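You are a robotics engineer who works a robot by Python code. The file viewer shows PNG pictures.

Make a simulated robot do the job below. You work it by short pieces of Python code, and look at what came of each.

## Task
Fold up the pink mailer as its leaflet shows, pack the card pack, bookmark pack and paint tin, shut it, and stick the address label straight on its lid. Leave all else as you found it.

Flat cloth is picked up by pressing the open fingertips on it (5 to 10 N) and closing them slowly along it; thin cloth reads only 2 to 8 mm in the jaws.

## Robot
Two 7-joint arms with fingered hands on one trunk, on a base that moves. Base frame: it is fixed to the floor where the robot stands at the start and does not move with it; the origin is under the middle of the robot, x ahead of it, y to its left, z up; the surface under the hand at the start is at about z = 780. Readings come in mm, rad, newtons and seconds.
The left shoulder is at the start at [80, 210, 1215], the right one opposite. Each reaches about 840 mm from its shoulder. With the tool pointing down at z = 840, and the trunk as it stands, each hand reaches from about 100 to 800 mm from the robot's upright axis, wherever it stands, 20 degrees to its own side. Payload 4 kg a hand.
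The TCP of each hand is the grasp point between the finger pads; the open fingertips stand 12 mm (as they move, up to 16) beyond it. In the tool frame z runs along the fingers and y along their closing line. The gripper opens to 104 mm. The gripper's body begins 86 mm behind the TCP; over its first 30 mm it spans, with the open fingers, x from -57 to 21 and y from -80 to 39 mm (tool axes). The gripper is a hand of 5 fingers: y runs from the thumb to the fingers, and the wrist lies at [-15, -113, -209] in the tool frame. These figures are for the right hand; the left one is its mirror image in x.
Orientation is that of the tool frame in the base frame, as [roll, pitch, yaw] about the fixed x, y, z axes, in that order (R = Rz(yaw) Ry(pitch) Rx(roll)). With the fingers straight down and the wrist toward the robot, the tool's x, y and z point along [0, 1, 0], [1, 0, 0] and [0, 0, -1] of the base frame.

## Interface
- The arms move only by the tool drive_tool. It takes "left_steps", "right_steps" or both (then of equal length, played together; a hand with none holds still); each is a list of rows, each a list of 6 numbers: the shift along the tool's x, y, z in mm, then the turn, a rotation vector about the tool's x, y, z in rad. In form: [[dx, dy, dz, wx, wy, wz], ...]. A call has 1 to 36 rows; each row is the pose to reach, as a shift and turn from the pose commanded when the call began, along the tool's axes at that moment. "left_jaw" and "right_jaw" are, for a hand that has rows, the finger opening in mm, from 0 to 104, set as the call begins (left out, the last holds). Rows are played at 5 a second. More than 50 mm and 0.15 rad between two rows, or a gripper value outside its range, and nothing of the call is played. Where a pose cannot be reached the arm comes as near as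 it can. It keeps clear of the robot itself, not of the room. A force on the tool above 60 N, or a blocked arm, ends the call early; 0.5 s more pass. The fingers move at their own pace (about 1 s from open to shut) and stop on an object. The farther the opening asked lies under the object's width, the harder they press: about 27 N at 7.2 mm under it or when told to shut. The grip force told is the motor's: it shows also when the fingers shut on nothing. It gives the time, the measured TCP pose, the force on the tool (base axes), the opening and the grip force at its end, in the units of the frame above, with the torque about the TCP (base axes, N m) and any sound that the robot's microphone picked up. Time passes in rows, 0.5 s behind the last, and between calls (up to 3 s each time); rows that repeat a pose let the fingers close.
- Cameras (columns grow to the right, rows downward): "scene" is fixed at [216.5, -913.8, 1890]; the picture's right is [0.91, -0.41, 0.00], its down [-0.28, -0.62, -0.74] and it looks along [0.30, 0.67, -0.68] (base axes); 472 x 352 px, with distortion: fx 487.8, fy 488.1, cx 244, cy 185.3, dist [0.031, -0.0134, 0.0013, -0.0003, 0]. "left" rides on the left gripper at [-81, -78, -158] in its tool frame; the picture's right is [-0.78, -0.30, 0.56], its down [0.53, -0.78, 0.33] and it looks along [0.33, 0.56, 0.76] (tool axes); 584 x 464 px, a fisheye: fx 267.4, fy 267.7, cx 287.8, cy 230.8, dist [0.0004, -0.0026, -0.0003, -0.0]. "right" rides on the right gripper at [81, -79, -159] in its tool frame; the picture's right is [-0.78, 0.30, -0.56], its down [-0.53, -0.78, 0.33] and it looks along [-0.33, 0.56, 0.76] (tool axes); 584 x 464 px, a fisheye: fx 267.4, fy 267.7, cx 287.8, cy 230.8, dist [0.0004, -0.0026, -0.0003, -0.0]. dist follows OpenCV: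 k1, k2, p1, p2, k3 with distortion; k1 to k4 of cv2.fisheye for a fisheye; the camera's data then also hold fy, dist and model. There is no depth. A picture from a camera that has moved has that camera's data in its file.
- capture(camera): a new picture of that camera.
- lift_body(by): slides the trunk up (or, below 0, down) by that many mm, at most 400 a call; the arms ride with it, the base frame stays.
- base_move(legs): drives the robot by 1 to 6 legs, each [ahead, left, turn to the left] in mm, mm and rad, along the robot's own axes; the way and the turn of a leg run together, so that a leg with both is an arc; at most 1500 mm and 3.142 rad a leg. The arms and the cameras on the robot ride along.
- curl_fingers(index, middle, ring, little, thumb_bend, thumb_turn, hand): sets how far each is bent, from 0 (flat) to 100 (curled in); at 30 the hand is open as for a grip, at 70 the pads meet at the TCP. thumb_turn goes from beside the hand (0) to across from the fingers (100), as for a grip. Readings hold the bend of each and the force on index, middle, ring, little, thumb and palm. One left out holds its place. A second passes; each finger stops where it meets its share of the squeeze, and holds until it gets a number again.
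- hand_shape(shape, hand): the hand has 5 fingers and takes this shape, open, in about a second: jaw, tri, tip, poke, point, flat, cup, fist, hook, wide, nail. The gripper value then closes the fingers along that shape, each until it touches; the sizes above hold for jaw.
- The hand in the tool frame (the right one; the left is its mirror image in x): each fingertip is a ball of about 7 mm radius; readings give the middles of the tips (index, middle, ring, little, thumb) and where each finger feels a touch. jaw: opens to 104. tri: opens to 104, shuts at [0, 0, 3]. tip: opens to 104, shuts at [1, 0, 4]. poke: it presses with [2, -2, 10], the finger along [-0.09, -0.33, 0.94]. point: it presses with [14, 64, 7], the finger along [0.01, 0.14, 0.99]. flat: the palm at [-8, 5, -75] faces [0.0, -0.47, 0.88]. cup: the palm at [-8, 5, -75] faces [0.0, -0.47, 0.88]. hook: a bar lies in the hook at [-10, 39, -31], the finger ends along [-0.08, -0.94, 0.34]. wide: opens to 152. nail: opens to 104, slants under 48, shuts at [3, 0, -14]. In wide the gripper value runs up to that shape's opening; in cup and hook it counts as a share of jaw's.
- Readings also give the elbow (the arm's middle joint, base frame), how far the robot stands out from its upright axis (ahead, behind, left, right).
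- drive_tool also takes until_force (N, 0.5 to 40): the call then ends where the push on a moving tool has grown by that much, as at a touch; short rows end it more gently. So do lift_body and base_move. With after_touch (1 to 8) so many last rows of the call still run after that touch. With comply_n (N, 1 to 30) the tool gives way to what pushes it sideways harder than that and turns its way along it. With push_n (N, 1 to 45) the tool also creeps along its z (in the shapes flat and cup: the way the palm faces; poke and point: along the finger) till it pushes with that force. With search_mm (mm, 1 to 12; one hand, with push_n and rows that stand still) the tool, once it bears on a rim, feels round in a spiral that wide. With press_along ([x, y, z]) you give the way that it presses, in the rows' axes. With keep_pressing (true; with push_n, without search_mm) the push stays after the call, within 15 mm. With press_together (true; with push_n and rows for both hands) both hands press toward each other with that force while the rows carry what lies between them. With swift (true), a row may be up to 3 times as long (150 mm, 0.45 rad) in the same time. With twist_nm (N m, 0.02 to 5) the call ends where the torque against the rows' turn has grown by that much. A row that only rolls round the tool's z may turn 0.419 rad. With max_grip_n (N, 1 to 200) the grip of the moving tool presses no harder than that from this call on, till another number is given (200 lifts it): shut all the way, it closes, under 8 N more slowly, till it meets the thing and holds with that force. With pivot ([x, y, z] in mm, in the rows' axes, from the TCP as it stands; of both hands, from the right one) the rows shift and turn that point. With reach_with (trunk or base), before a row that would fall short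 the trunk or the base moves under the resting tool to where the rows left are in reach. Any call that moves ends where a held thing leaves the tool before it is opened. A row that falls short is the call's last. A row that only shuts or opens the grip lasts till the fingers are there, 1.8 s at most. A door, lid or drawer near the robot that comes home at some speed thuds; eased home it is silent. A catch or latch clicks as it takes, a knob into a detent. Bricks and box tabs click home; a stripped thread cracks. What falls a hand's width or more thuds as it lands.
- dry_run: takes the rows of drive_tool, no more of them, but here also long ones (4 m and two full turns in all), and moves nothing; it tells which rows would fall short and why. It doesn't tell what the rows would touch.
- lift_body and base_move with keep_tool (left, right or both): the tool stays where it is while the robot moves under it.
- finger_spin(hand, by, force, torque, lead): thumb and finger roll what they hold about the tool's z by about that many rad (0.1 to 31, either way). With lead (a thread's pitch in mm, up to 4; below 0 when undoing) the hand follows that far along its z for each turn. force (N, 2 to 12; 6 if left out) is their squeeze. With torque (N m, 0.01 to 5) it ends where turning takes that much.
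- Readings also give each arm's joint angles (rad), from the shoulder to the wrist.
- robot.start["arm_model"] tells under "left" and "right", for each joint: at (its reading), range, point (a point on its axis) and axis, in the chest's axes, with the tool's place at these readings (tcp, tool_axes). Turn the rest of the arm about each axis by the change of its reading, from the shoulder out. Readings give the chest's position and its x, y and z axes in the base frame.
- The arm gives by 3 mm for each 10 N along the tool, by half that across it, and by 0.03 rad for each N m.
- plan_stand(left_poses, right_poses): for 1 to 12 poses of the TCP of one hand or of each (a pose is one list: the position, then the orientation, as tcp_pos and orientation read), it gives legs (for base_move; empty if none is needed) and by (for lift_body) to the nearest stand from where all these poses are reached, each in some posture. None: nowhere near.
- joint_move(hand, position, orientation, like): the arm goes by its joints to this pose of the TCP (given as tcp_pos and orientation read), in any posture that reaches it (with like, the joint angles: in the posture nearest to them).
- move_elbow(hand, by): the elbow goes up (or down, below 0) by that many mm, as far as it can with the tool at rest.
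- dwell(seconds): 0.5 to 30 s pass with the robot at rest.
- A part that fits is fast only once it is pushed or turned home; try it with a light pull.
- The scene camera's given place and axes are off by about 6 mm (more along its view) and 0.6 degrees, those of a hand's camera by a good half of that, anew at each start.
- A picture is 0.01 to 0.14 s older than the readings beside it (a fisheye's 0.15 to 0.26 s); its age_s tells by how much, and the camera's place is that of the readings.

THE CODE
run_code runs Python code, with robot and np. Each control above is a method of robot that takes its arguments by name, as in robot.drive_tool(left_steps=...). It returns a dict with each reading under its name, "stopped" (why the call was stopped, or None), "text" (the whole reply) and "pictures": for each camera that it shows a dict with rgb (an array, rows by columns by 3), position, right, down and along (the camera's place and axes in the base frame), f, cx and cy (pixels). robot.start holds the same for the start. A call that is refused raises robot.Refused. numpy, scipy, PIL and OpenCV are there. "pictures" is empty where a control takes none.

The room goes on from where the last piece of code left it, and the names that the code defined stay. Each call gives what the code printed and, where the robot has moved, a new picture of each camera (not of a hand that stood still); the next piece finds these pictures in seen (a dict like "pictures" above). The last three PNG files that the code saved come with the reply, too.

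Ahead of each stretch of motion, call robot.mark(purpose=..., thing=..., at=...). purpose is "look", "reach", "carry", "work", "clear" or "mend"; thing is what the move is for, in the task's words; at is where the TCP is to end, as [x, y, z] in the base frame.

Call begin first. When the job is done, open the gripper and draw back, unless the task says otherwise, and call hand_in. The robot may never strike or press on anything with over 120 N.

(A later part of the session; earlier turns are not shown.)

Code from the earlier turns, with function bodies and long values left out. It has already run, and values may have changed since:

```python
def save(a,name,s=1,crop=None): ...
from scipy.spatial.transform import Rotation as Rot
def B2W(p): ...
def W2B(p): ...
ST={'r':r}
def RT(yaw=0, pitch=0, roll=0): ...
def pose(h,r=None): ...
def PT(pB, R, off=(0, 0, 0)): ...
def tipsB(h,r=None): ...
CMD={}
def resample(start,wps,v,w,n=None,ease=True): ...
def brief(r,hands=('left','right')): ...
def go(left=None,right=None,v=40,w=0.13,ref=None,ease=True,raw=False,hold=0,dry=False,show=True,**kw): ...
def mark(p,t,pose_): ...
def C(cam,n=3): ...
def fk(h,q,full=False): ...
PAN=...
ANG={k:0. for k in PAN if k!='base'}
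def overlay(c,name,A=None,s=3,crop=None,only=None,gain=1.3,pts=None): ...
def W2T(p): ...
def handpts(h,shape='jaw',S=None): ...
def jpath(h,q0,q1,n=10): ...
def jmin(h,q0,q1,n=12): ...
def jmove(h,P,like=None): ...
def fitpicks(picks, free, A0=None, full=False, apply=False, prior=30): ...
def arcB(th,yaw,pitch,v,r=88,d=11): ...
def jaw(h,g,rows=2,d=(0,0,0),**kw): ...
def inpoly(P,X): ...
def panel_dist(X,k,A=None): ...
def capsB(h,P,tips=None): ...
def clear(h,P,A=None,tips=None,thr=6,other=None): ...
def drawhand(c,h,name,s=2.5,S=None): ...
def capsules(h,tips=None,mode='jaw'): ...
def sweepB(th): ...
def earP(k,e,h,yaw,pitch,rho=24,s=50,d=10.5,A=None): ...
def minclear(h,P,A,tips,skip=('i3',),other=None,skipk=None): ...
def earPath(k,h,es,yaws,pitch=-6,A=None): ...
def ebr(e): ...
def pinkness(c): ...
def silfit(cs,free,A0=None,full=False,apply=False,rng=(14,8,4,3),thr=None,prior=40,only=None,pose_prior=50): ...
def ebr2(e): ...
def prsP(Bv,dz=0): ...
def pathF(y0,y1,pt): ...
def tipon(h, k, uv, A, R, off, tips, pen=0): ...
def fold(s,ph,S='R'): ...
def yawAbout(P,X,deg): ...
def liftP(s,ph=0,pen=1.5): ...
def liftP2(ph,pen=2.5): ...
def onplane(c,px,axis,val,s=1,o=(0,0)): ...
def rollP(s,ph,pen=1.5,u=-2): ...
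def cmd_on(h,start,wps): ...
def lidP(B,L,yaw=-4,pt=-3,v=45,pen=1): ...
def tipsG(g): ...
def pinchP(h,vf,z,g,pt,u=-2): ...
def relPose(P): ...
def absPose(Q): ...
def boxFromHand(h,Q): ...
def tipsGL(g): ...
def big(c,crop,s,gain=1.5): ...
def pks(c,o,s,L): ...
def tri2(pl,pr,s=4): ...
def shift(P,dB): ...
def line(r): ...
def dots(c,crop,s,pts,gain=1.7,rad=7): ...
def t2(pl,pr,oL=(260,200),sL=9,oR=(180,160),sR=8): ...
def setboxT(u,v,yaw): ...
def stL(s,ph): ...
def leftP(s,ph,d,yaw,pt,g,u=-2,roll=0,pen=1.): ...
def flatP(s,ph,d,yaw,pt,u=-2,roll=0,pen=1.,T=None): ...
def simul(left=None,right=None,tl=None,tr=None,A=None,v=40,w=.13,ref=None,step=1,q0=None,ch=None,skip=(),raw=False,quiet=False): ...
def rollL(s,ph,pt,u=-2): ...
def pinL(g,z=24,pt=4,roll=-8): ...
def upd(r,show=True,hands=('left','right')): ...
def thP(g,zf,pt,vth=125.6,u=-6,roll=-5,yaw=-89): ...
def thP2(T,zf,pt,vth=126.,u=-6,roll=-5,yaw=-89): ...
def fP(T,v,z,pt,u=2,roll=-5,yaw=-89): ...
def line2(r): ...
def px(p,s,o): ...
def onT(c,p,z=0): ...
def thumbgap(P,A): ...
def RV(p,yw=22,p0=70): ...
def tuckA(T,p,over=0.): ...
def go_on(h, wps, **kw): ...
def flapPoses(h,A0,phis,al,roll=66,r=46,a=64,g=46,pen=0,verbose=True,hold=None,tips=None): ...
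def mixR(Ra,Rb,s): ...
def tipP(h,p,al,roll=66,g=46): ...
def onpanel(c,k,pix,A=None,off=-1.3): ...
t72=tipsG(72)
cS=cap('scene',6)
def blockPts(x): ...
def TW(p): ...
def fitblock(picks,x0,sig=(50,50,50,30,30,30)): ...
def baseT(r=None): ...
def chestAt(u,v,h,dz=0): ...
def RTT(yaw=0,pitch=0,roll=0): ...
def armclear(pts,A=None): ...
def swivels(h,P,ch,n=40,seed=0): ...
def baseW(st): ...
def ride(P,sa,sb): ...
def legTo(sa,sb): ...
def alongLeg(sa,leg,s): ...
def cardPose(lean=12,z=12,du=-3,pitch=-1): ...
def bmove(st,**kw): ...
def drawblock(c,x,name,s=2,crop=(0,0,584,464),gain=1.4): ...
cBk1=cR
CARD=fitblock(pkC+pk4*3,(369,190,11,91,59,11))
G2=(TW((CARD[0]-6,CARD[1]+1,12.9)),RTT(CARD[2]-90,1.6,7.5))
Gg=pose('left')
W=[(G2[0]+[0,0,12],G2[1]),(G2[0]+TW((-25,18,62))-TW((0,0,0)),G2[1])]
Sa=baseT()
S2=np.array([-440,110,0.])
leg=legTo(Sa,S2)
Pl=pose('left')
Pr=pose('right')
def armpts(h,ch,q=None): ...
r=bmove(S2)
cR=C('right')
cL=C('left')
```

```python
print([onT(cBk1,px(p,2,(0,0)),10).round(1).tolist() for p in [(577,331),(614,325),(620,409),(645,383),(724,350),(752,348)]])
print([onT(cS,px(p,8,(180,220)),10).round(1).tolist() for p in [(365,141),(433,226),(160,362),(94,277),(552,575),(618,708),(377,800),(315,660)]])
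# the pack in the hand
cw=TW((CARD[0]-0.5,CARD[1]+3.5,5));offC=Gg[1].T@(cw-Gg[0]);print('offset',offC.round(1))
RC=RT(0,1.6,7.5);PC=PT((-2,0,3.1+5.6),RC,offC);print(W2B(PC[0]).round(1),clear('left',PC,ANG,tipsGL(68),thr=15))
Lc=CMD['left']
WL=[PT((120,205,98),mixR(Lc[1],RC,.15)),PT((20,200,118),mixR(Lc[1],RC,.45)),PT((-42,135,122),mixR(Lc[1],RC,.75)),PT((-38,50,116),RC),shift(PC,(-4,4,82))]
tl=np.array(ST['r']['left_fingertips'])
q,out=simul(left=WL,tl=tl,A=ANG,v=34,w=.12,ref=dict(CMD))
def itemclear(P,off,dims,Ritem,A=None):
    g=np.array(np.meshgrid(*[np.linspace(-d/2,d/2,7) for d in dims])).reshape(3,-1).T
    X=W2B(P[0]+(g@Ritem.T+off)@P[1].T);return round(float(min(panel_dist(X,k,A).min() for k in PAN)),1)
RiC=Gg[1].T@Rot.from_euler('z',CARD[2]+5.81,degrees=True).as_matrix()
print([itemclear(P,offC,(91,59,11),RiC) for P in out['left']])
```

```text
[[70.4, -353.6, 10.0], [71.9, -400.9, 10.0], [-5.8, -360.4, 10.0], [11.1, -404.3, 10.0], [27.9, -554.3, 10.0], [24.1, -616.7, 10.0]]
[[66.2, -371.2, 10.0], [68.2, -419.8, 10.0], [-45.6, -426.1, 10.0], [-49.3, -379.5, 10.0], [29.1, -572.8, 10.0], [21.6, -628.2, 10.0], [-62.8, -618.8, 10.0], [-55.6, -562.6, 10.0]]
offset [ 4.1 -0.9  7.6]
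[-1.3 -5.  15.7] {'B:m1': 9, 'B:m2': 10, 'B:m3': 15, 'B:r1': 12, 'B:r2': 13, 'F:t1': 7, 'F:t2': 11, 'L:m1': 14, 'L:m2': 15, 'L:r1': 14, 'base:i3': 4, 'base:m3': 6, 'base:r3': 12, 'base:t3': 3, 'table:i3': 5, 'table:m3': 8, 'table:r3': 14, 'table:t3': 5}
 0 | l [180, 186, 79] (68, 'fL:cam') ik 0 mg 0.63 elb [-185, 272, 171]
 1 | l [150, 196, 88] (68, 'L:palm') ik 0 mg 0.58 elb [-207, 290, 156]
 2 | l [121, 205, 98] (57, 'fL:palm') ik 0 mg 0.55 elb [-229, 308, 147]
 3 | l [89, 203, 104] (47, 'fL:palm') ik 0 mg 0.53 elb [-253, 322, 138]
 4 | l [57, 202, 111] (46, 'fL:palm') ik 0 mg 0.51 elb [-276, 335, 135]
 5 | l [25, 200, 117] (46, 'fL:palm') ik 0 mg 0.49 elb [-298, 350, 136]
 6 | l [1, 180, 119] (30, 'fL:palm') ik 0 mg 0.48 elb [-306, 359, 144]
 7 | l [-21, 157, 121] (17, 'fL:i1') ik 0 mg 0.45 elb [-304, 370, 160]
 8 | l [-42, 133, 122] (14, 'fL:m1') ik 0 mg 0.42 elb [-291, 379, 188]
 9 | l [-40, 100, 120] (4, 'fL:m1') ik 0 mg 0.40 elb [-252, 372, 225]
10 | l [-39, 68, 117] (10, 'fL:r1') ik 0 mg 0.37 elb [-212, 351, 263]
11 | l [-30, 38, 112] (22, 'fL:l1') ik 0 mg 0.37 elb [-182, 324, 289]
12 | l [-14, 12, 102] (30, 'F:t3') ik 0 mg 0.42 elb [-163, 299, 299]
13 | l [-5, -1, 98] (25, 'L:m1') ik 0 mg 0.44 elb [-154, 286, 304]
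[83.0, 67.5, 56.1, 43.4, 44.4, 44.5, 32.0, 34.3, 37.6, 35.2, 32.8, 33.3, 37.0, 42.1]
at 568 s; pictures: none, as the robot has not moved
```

```python
WL=[PT((120,205,98),mixR(Lc[1],RC,.15)),PT((15,198,116),mixR(Lc[1],RC,.45)),PT((-56,138,118),mixR(Lc[1],RC,.75)),PT((-50,55,114),RC),shift(PC,(-4,2,80))]
BK=np.array([13.5,-381,4,115,48,11.])
Bpre=(TW((2,-366,72)),RTT(BK[2]-90,1,2));Rc=CMD['right']
WR=[(TW((0,-280,125)),mixR(Rc[1],Bpre[1],.55)),Bpre]
q,out=simul(left=WL,right=WR,tl=tl,tr=t72,A=ANG,v=34,w=.12,ref=dict(CMD))
mark('carry','card pack',PC)
r=go(left=WL,right=WR,v=34,w=.12,ref=dict(CMD))
cL=C('left');cR=C('right')
overlay(cL,'a.png',s=2);drawblock(cR,BK,'b.png')
```

```text
0 | l [179, 187, 79] (69, 'fL:cam') ik 0 mg 0.63 elb [-185, 272, 170] | r [-18, -340, 159] (99, '') ik 0 mg 0.33 elb [-270, -563, 298]
 1 | l [148, 196, 89] (67, 'L:palm') ik 0 mg 0.58 elb [-209, 291, 155] | r [-20, -357, 154] (99, '') ik 0 mg 0.38 elb [-283, -568, 319]
 2 | l [117, 205, 98] (56, 'fL:palm') ik 0 mg 0.54 elb [-232, 309, 146] | r [-21, -374, 148] (99, '') ik 0 mg 0.40 elb [-293, -571, 330]
 3 | l [84, 203, 104] (46, 'fL:palm') ik 0 mg 0.52 elb [-256, 322, 136] | r [-23, -391, 143] (99, '') ik 0 mg 0.41 elb [-301, -573, 336]
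 4 | l [51, 200, 110] (45, 'fL:palm') ik 0 mg 0.50 elb [-280, 336, 132] | r [-24, -407, 138] (99, '') ik 0 mg 0.41 elb [-308, -575, 339]
 5 | l [17, 198, 116] (44, 'fL:palm') ik 0 mg 0.48 elb [-303, 350, 133] | r [-26, -424, 133] (99, '') ik 0 mg 0.40 elb [-314, -576, 341]
 6 | l [-9, 178, 117] (31, 'fL:palm') ik 0 mg 0.47 elb [-312, 360, 140] | r [-28, -441, 128] (99, '') ik 0 mg 0.40 elb [-319, -578, 342]
 7 | l [-35, 156, 117] (25, 'fL:i1') ik 0 mg 0.44 elb [-313, 371, 157] | r [-28, -457, 122] (99, '') ik 0 mg 0.39 elb [-322, -578, 342]
 8 | l [-56, 132, 118] (24, 'fL:m1') ik 0 mg 0.37 elb [-298, 381, 186] | r [-27, -472, 113] (99, '') ik 0 mg 0.39 elb [-321, -579, 339]
 9 | l [-53, 98, 116] (16, 'fL:m1') ik 0 mg 0.38 elb [-253, 373, 227] | r [-26, -486, 104] (93, 'table:t3') ik 0 mg 0.38 elb [-320, -579, 337]
10 | l [-51, 64, 114] (21, 'fL:r1') ik 0 mg 0.34 elb [-208, 349, 268] | r [-25, -501, 95] (84, 'table:t3') ik 0 mg 0.38 elb [-319, -578, 334]
11 | l [-35, 36, 108] (27, 'fL:l1') ik 0 mg 0.38 elb [-181, 323, 292] | r [-24, -516, 86] (75, 'table:t3') ik 0 mg 0.37 elb [-316, -578, 330]
12 | l [-15, 10, 100] (27, 'F:t3') ik 0 mg 0.42 elb [-162, 297, 301] | r [-23, -530, 77] (66, 'table:t3') ik 0 mg 0.36 elb [-314, -578, 325]
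13 | l [-5, -3, 96] (25, 'L:m1') ik 0 mg 0.45 elb [-153, 284, 305] | r [-23, -538, 72] (62, 'table:t3') ik 0 mg 0.36 elb [-312, -578, 323]
t 571.8 stopped: None {}
  left tcpB [-5.6, -5.0, 95.5] F(B) [0.4, -0.1, -0.7] ff [4.0, 2.4, 0.4, 0.1, 6.9, 0.0] gap 51.7 grip 6.9
     tips [[26.7, -10.3, 91.4], [27.4, 4.2, 94.7], [22.2, 21.9, 101.0], [21.5, 35.7, 113.8], [-41.6, -3.3, 91.9]] elbowB [-189.0, 219.0, 127.0] q [0.25, 0.96, -1.06, 1.88, 0.29, -1.93, 0.85]
  right tcpB [-21.0, -536.1, 72.2] F(B) [0.6, -0.9, -0.9] ff [0.1, 0.0, 0.0, 0.1, 0.0, 0.0] gap 72.0 grip 0.1
     tips [[-9.3, -578.1, 69.9], [-26.6, -579.8, 68.7], [-43.8, -583.1, 72.0], [-59.4, -586.2, 84.9], [-26.0, -492.1, 68.9]] elbowB [-322.0, -572.0, 248.0] q [1.3, 1.37, -1.5, 1.73, 0.73, -1.83, 1.8]
   ['left_touch: [[-5.2, 27.7, 3.5], [11.2, 26.7, 3.9], [28.3, 27.0, 8.3], -, [0.9, -31.5, 3.2]]', "left joints allow a turn about the tool's z of: [3.84, -0.175]", "right joints allow a turn about the tool's z of: [1.571, -4.189]"]
at 572 s; pictures: scene, right, left, a.png, b.png
```

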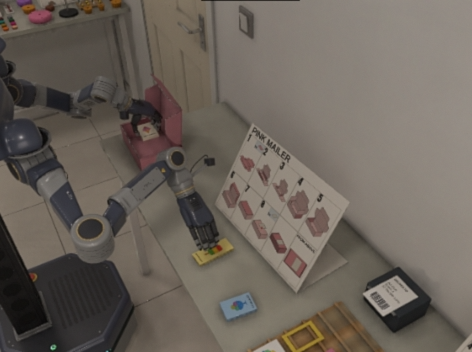

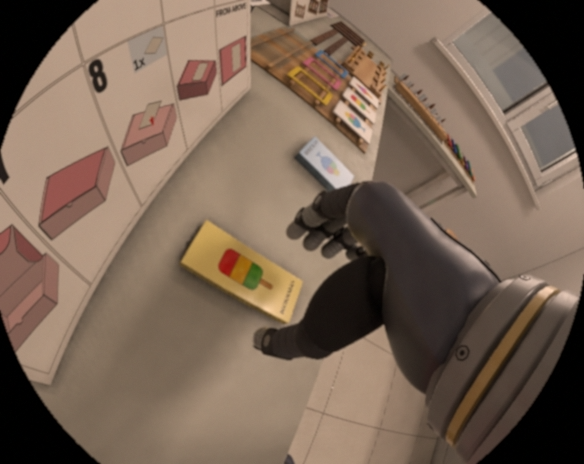

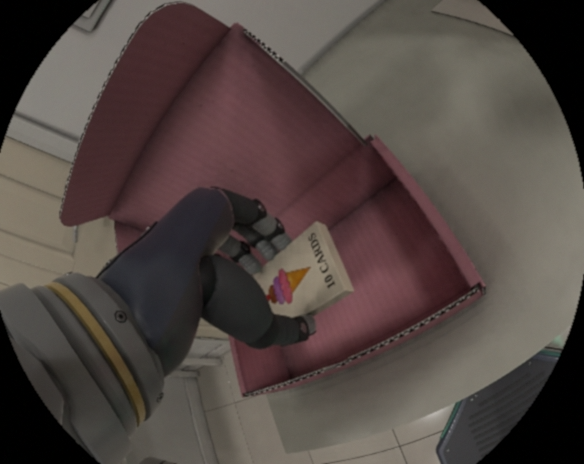

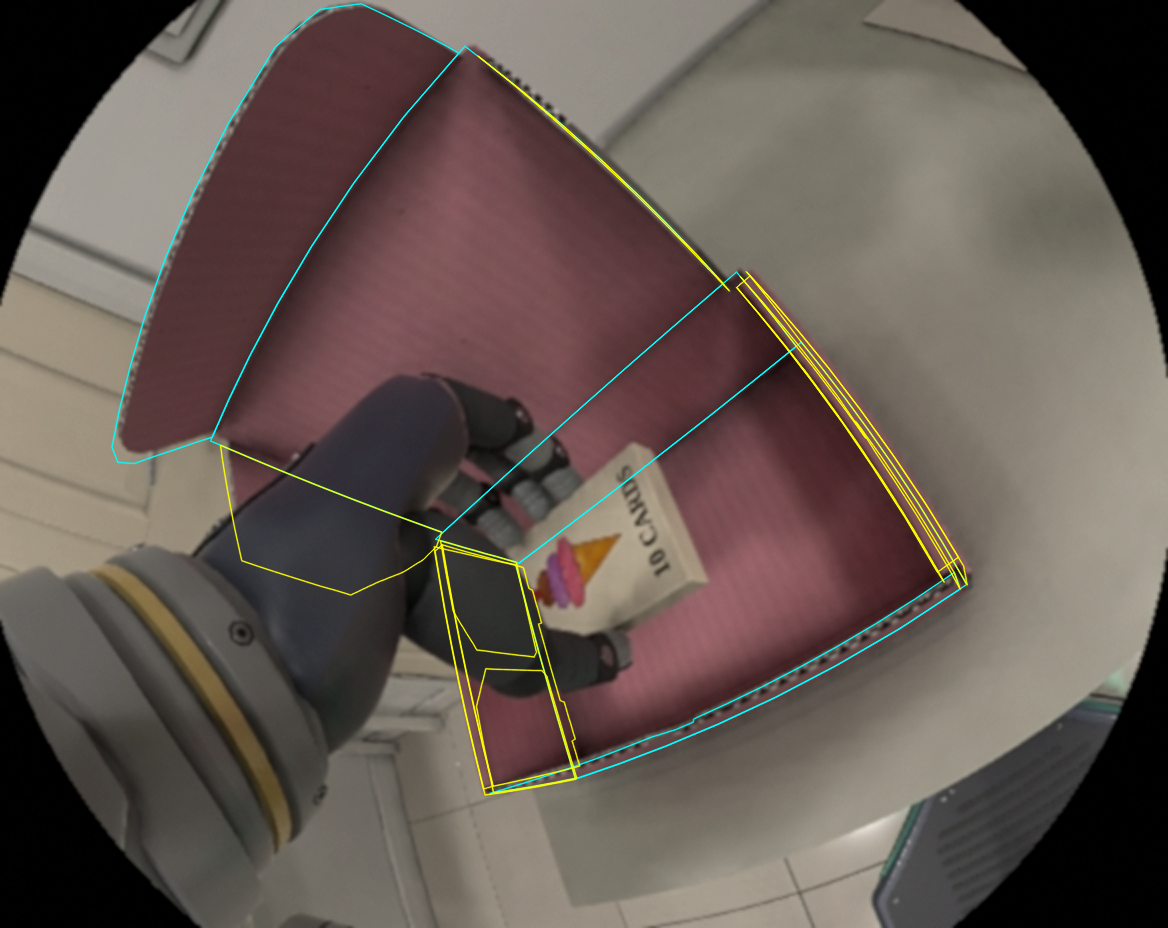

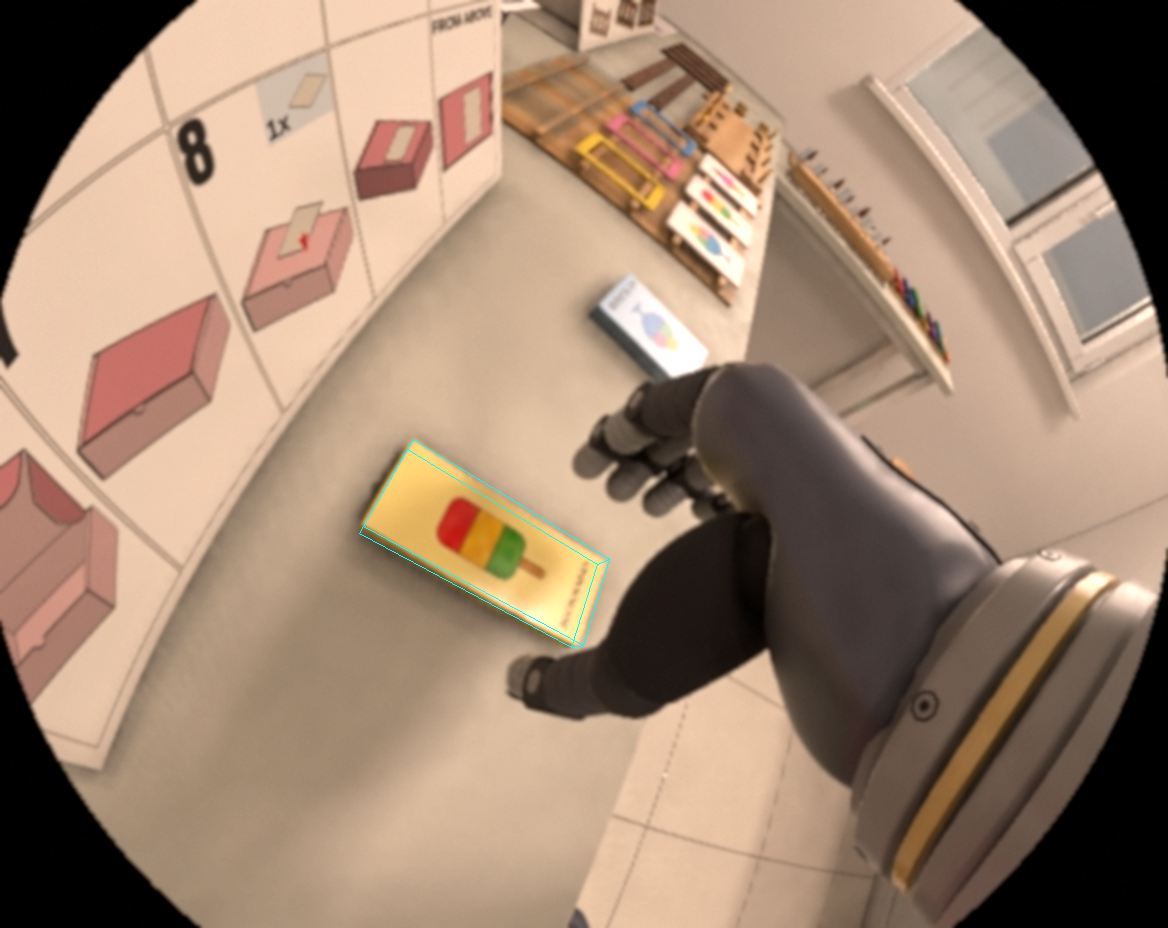

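```python
cBk3=cR
save(big(cR,(170,125,370,335),5,1.2),'a.png');save(big(cL,(200,0,510,410),3,1.6),'b.png')
```

```text
at 572 s; pictures: a.png, b.png
```

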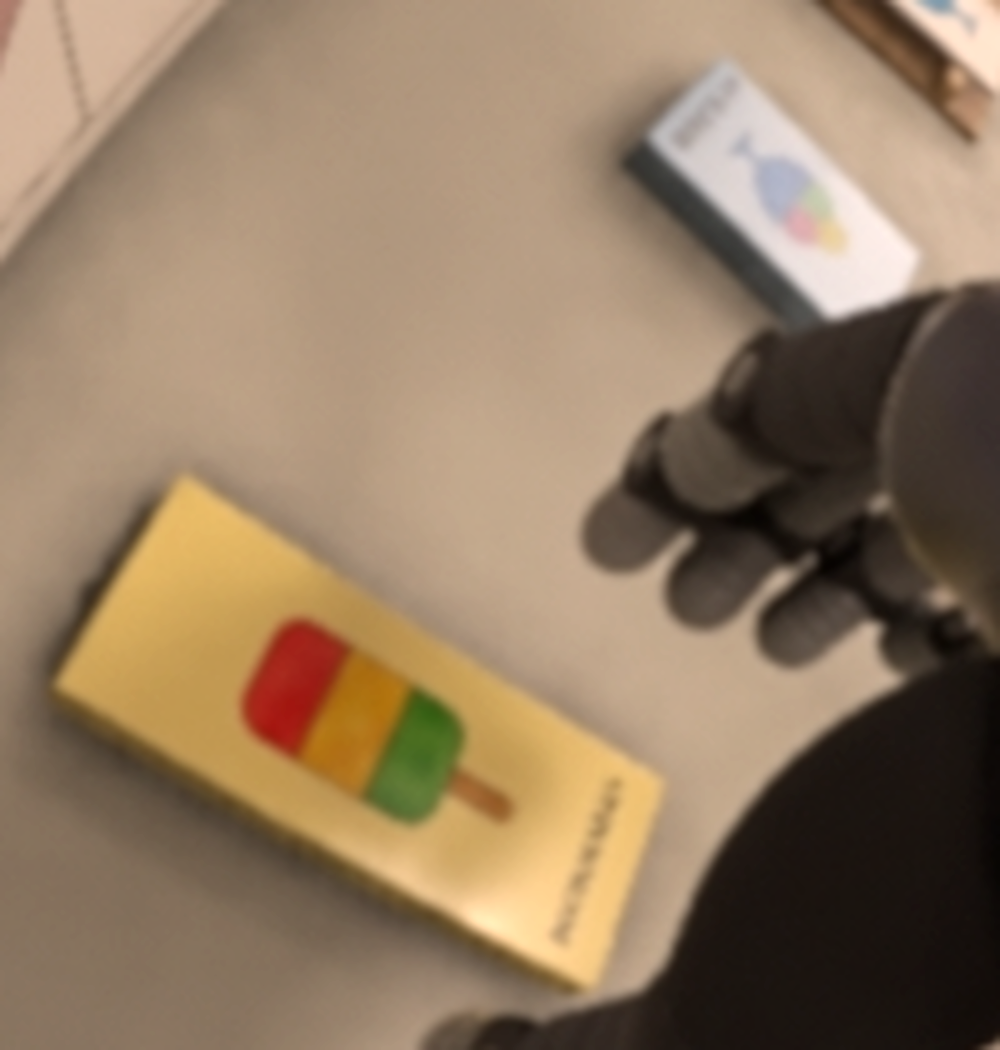

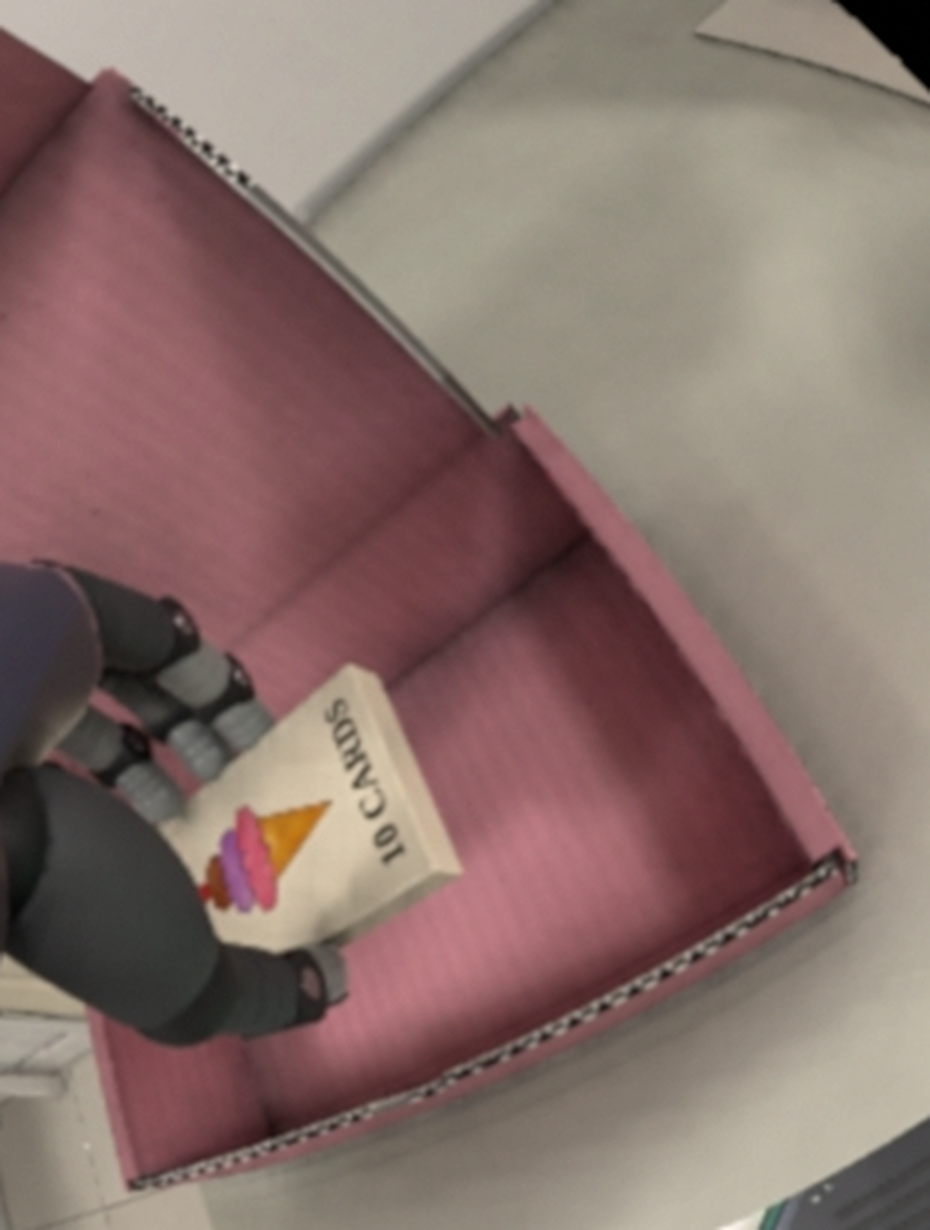

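```python
pk=pks(cL,(200,0),3,[('L',(287.7,-104.5),(108,70)),('fR',(258,-164),(252,185)),('L',(142.7,-104.5),(497,434)),('B',(142.7,-112.5),(513,410)),('F',(-141.4,-112.5),(838,864)),('F',(-141.4,112.5),(138,1184))])+pks(cL,(0,0),2,[('L',(287.7,104.5),(222,436))])
fitpicks(pk,['L','B','fR'],prior=12,apply=True)
pkB=[(cBk3,i,px(p,5,(170,125))) for i,p in [(0,(55,686)),(1,(185,474)),(2,(666,782)),(3,(592,988)),(4,(52,708)),(7,(572,992))]]+[(cBk1,i,px(p,2,(0,0))) for i,p in [(0,(577,331)),(1,(614,325))]]
BK=fitblock(pkB,(13.5,-381,4,115,48,11))
pkT=[(cBk3,i,px(p,5,(170,125))) for i,p in [(0,(645,138)),(1,(725,58)),(2,(922,258)),(4,(622,160))]]+[(cBk1,i,px(p,2,(0,0))) for i,p in [(0,(724,350)),(1,(752,348))]]
TIN=fitblock(pkT,(-18,-585,-6,86,57,14),sig=(50,50,10,10,10,20))
```

```text
pose [-0.8 -1.1 -0.4] {'L': np.float64(-8.4), 'B': np.float64(90.2), 'fR': np.float64(88.8)} res [[-1.2, -2.0], [0.0, 0.0], [-0.2, -1.1], [1.3, 1.1], [-0.3, -0.3], [-0.9, 1.8], [-4.5, -0.4]]
block [  14.1 -380.6    3.1  113.6   47.6    9.6] res [[0.6, 0.4], [-0.2, 0.5], [-0.2, -0.7], [0.7, 0.3], [-0.7, -1.1], [-0.5, 0.4], [0.1, 0.6], [-0.0, 0.0]]
block [ -16.9 -585.5   -7.2   86.3   57.3    9.6] res [[-0.5, 0.6], [-0.7, -0.1], [-0.1, 0.1], [0.1, 0.1], [1.5, -0.9], [0.8, 0.7]]
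at 572 s; pictures: none, as the robot has not moved
```

```python
RC=RT(0,1.6,7.5);PC=PT((-2,0,8.9),RC,offC)
eL=pose('left')[0]-CMD['left'][0];eR=pose('right')[0]-CMD['right'][0];print(eL.round(1),eR.round(1))
GB=(TW((BK[0]+3,BK[1],10.8))-eR,RTT(BK[2]-90,1,2));PCc=(PC[0]-eL,PC[1])
WL=[shift(PCc,(-1,0,45)),shift(PCc,(0,0,6)),PCc];WR=[(GB[0]+[0,0,30],GB[1]),GB]
SL=resample(CMD['left'],WL[:2],20,.1)+[shift(PCc,(0,0,2)),PCc];SR=resample(CMD['right'],WR,14,.1,n=len(SL))
r=go(left=SL,right=SR,raw=True,ref=dict(CMD))
print(np.round(W2T(B2W(tipsB('right'))),1).tolist())
cL=C('left');cR=C('right')
overlay(cL,'a.png',s=2);drawblock(cR,BK,'b.png',s=4,crop=(150,170,400,400))
```

```text
[-0.2 -2.  -0.2] [1.5 1.6 0.2]
t 573.7 stopped: None {}
  left tcpB [-0.5, -2.4, 16.6] F(B) [0.9, 0.8, 1.3] ff [3.9, 2.5, 3.1, 0.0, 6.9, 0.0] gap 52.1 grip 7.1
     tips [[32.0, -8.6, 12.7], [31.0, 8.5, 15.4], [27.7, 24.0, 21.8], [26.7, 38.2, 35.0], [-37.1, -1.4, 12.6]] elbowB [-231.0, 232.0, 88.0] q [0.35, 0.78, -1.23, 1.82, 0.15, -1.71, 0.86]
  right tcpB [-3.5, -551.8, 11.2] F(B) [-0.6, -0.5, 3.7] ff [0.0, 2.0, 0.1, 0.1, 1.1, 0.0] gap 72.0 grip 0.0
     tips [[7.8, -593.9, 8.8], [-9.5, -595.5, 7.6], [-26.8, -598.5, 10.9], [-42.3, -601.6, 23.9], [-8.0, -507.8, 8.0]] elbowB [-311.0, -567.0, 220.0] q [1.29, 1.28, -1.61, 1.6, 0.63, -1.69, 1.82]
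   ['left_touch: [[-6.7, 26.7, 4.1], [11.2, 26.2, 4.2], [27.8, 26.6, 6.9], -, [-0.5, -30.7, 2.2]]', 'right_touch: [-, [-16.2, 42.5, 12.0], -, -, [2.2, -48.4, 10.9]]', "left joints allow a turn about the tool's z of: [3.84, -0.524]", "right joints allow a turn about the tool's z of: [1.571, -4.189]"]
[[24.5, -424.6, 8.8], [7.2, -425.2, 7.6], [-10.3, -427.4, 10.9], [-26.0, -429.6, 23.9], [13.3, -337.8, 8.0]]
at 574 s; pictures: scene, right, left, a.png, b.png
```

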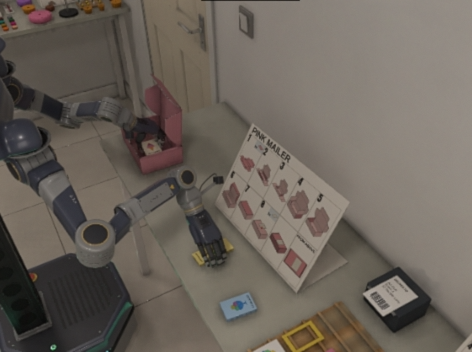

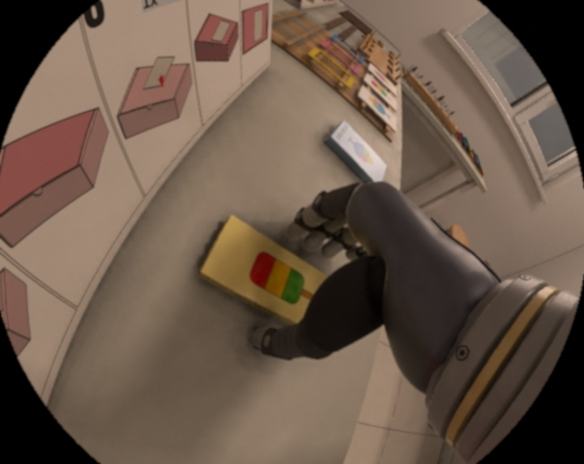

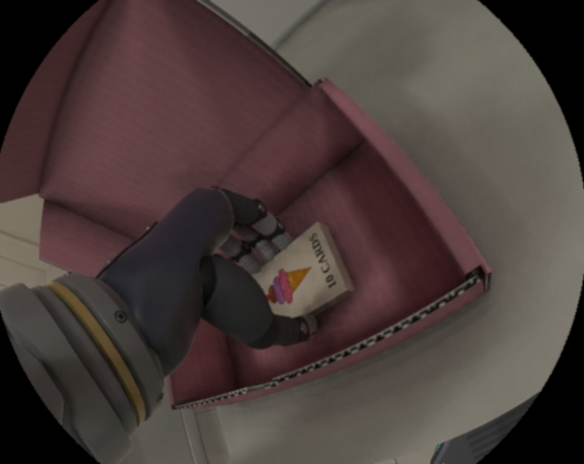

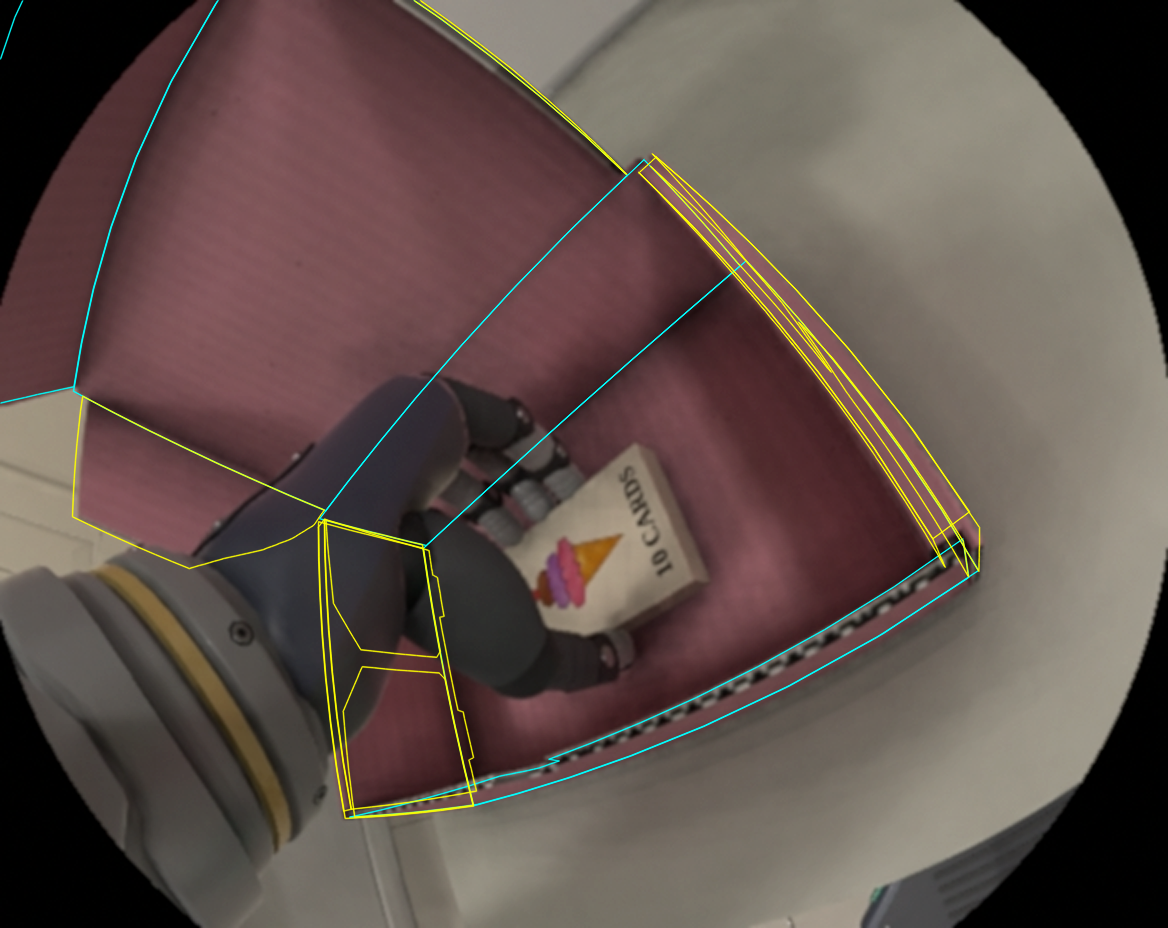

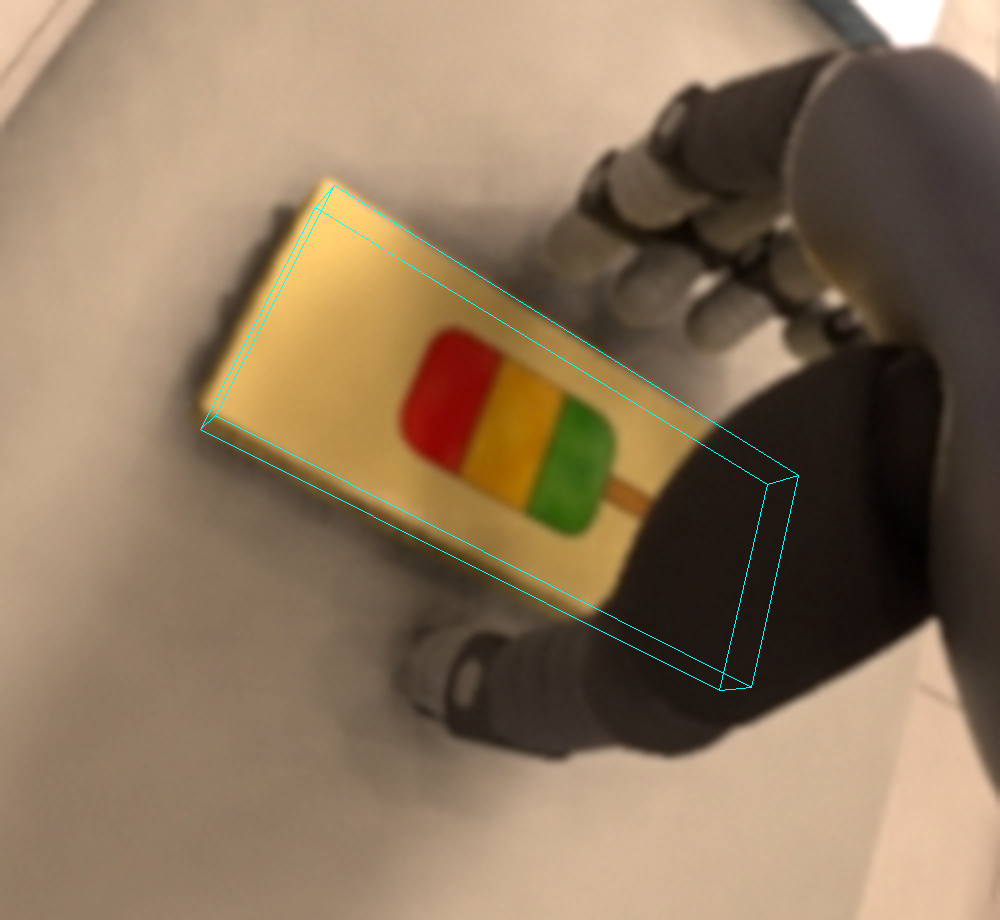

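```python
cBk4=cR
Lc=CMD['left'];Rc=CMD['right']
SL=[Lc,shift(Lc,(0,0,2)),shift(Lc,(0,0,14)),shift(Lc,(-1,0,40)),shift(Lc,(-2,0,66)),shift(Lc,(-4,0,82))]
SR=[shift(Rc,(0,0,0.6))]*6
mark('reach','bookmark pack',Rc)
r=go(left=SL,right=SR,raw=True,ref=dict(CMD),left_jaw=68,right_jaw=39,max_grip_n=10)
print(np.round(W2T(B2W(tipsB('right'))),1).tolist())
cL=C('left');cR=C('right')
overlay(cL,'a.png',s=2);drawblock(cR,BK,'b.png',s=4,crop=(150,170,400,400))
```

```text
t 576.1 stopped: None {}
  left tcpB [-3.1, -3.2, 98.3] F(B) [-0.5, 0.4, 0.3] ff [0.1, 0.1, 0.0, 0.1, 0.1, 0.0] gap 68.2 grip 0.1
     tips [[38.4, -8.8, 94.7], [37.6, 8.7, 97.0], [38.9, 23.0, 102.9], [39.5, 37.7, 117.7], [-44.2, -3.0, 94.1]] elbowB [-188.0, 221.0, 132.0] q [0.25, 0.97, -1.06, 1.88, 0.31, -1.92, 0.85]
  right tcpB [-3.1, -550.8, 11.5] F(B) [0.5, 1.1, 3.3] ff [4.5, 3.0, 0.8, 0.0, 10.3, 0.0] gap 41.6 grip 9.7
     tips [[5.1, -576.6, 8.7], [-11.4, -577.5, 7.0], [-27.3, -578.2, 10.1], [-43.5, -577.1, 21.9], [-6.8, -518.7, 8.0]] elbowB [-311.0, -567.0, 220.0] q [1.29, 1.28, -1.6, 1.6, 0.63, -1.68, 1.82]
   ['right_touch: [[5.6, 22.3, 3.5], [-10.4, 20.9, 3.9], [-26.7, 19.6, 0.0], -, [1.5, -29.0, 4.6]]', "left joints allow a turn about the tool's z of: [3.84, -0.175]", "right joints allow a turn about the tool's z of: [1.571, -4.189]"]
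[[22.8, -407.1, 8.7], [6.2, -407.2, 7.0], [-9.7, -407.1, 10.1], [-25.8, -405.1, 21.9], [14.0, -348.7, 8.0]]
at 576 s; pictures: scene, right, left, a.png, b.png
```

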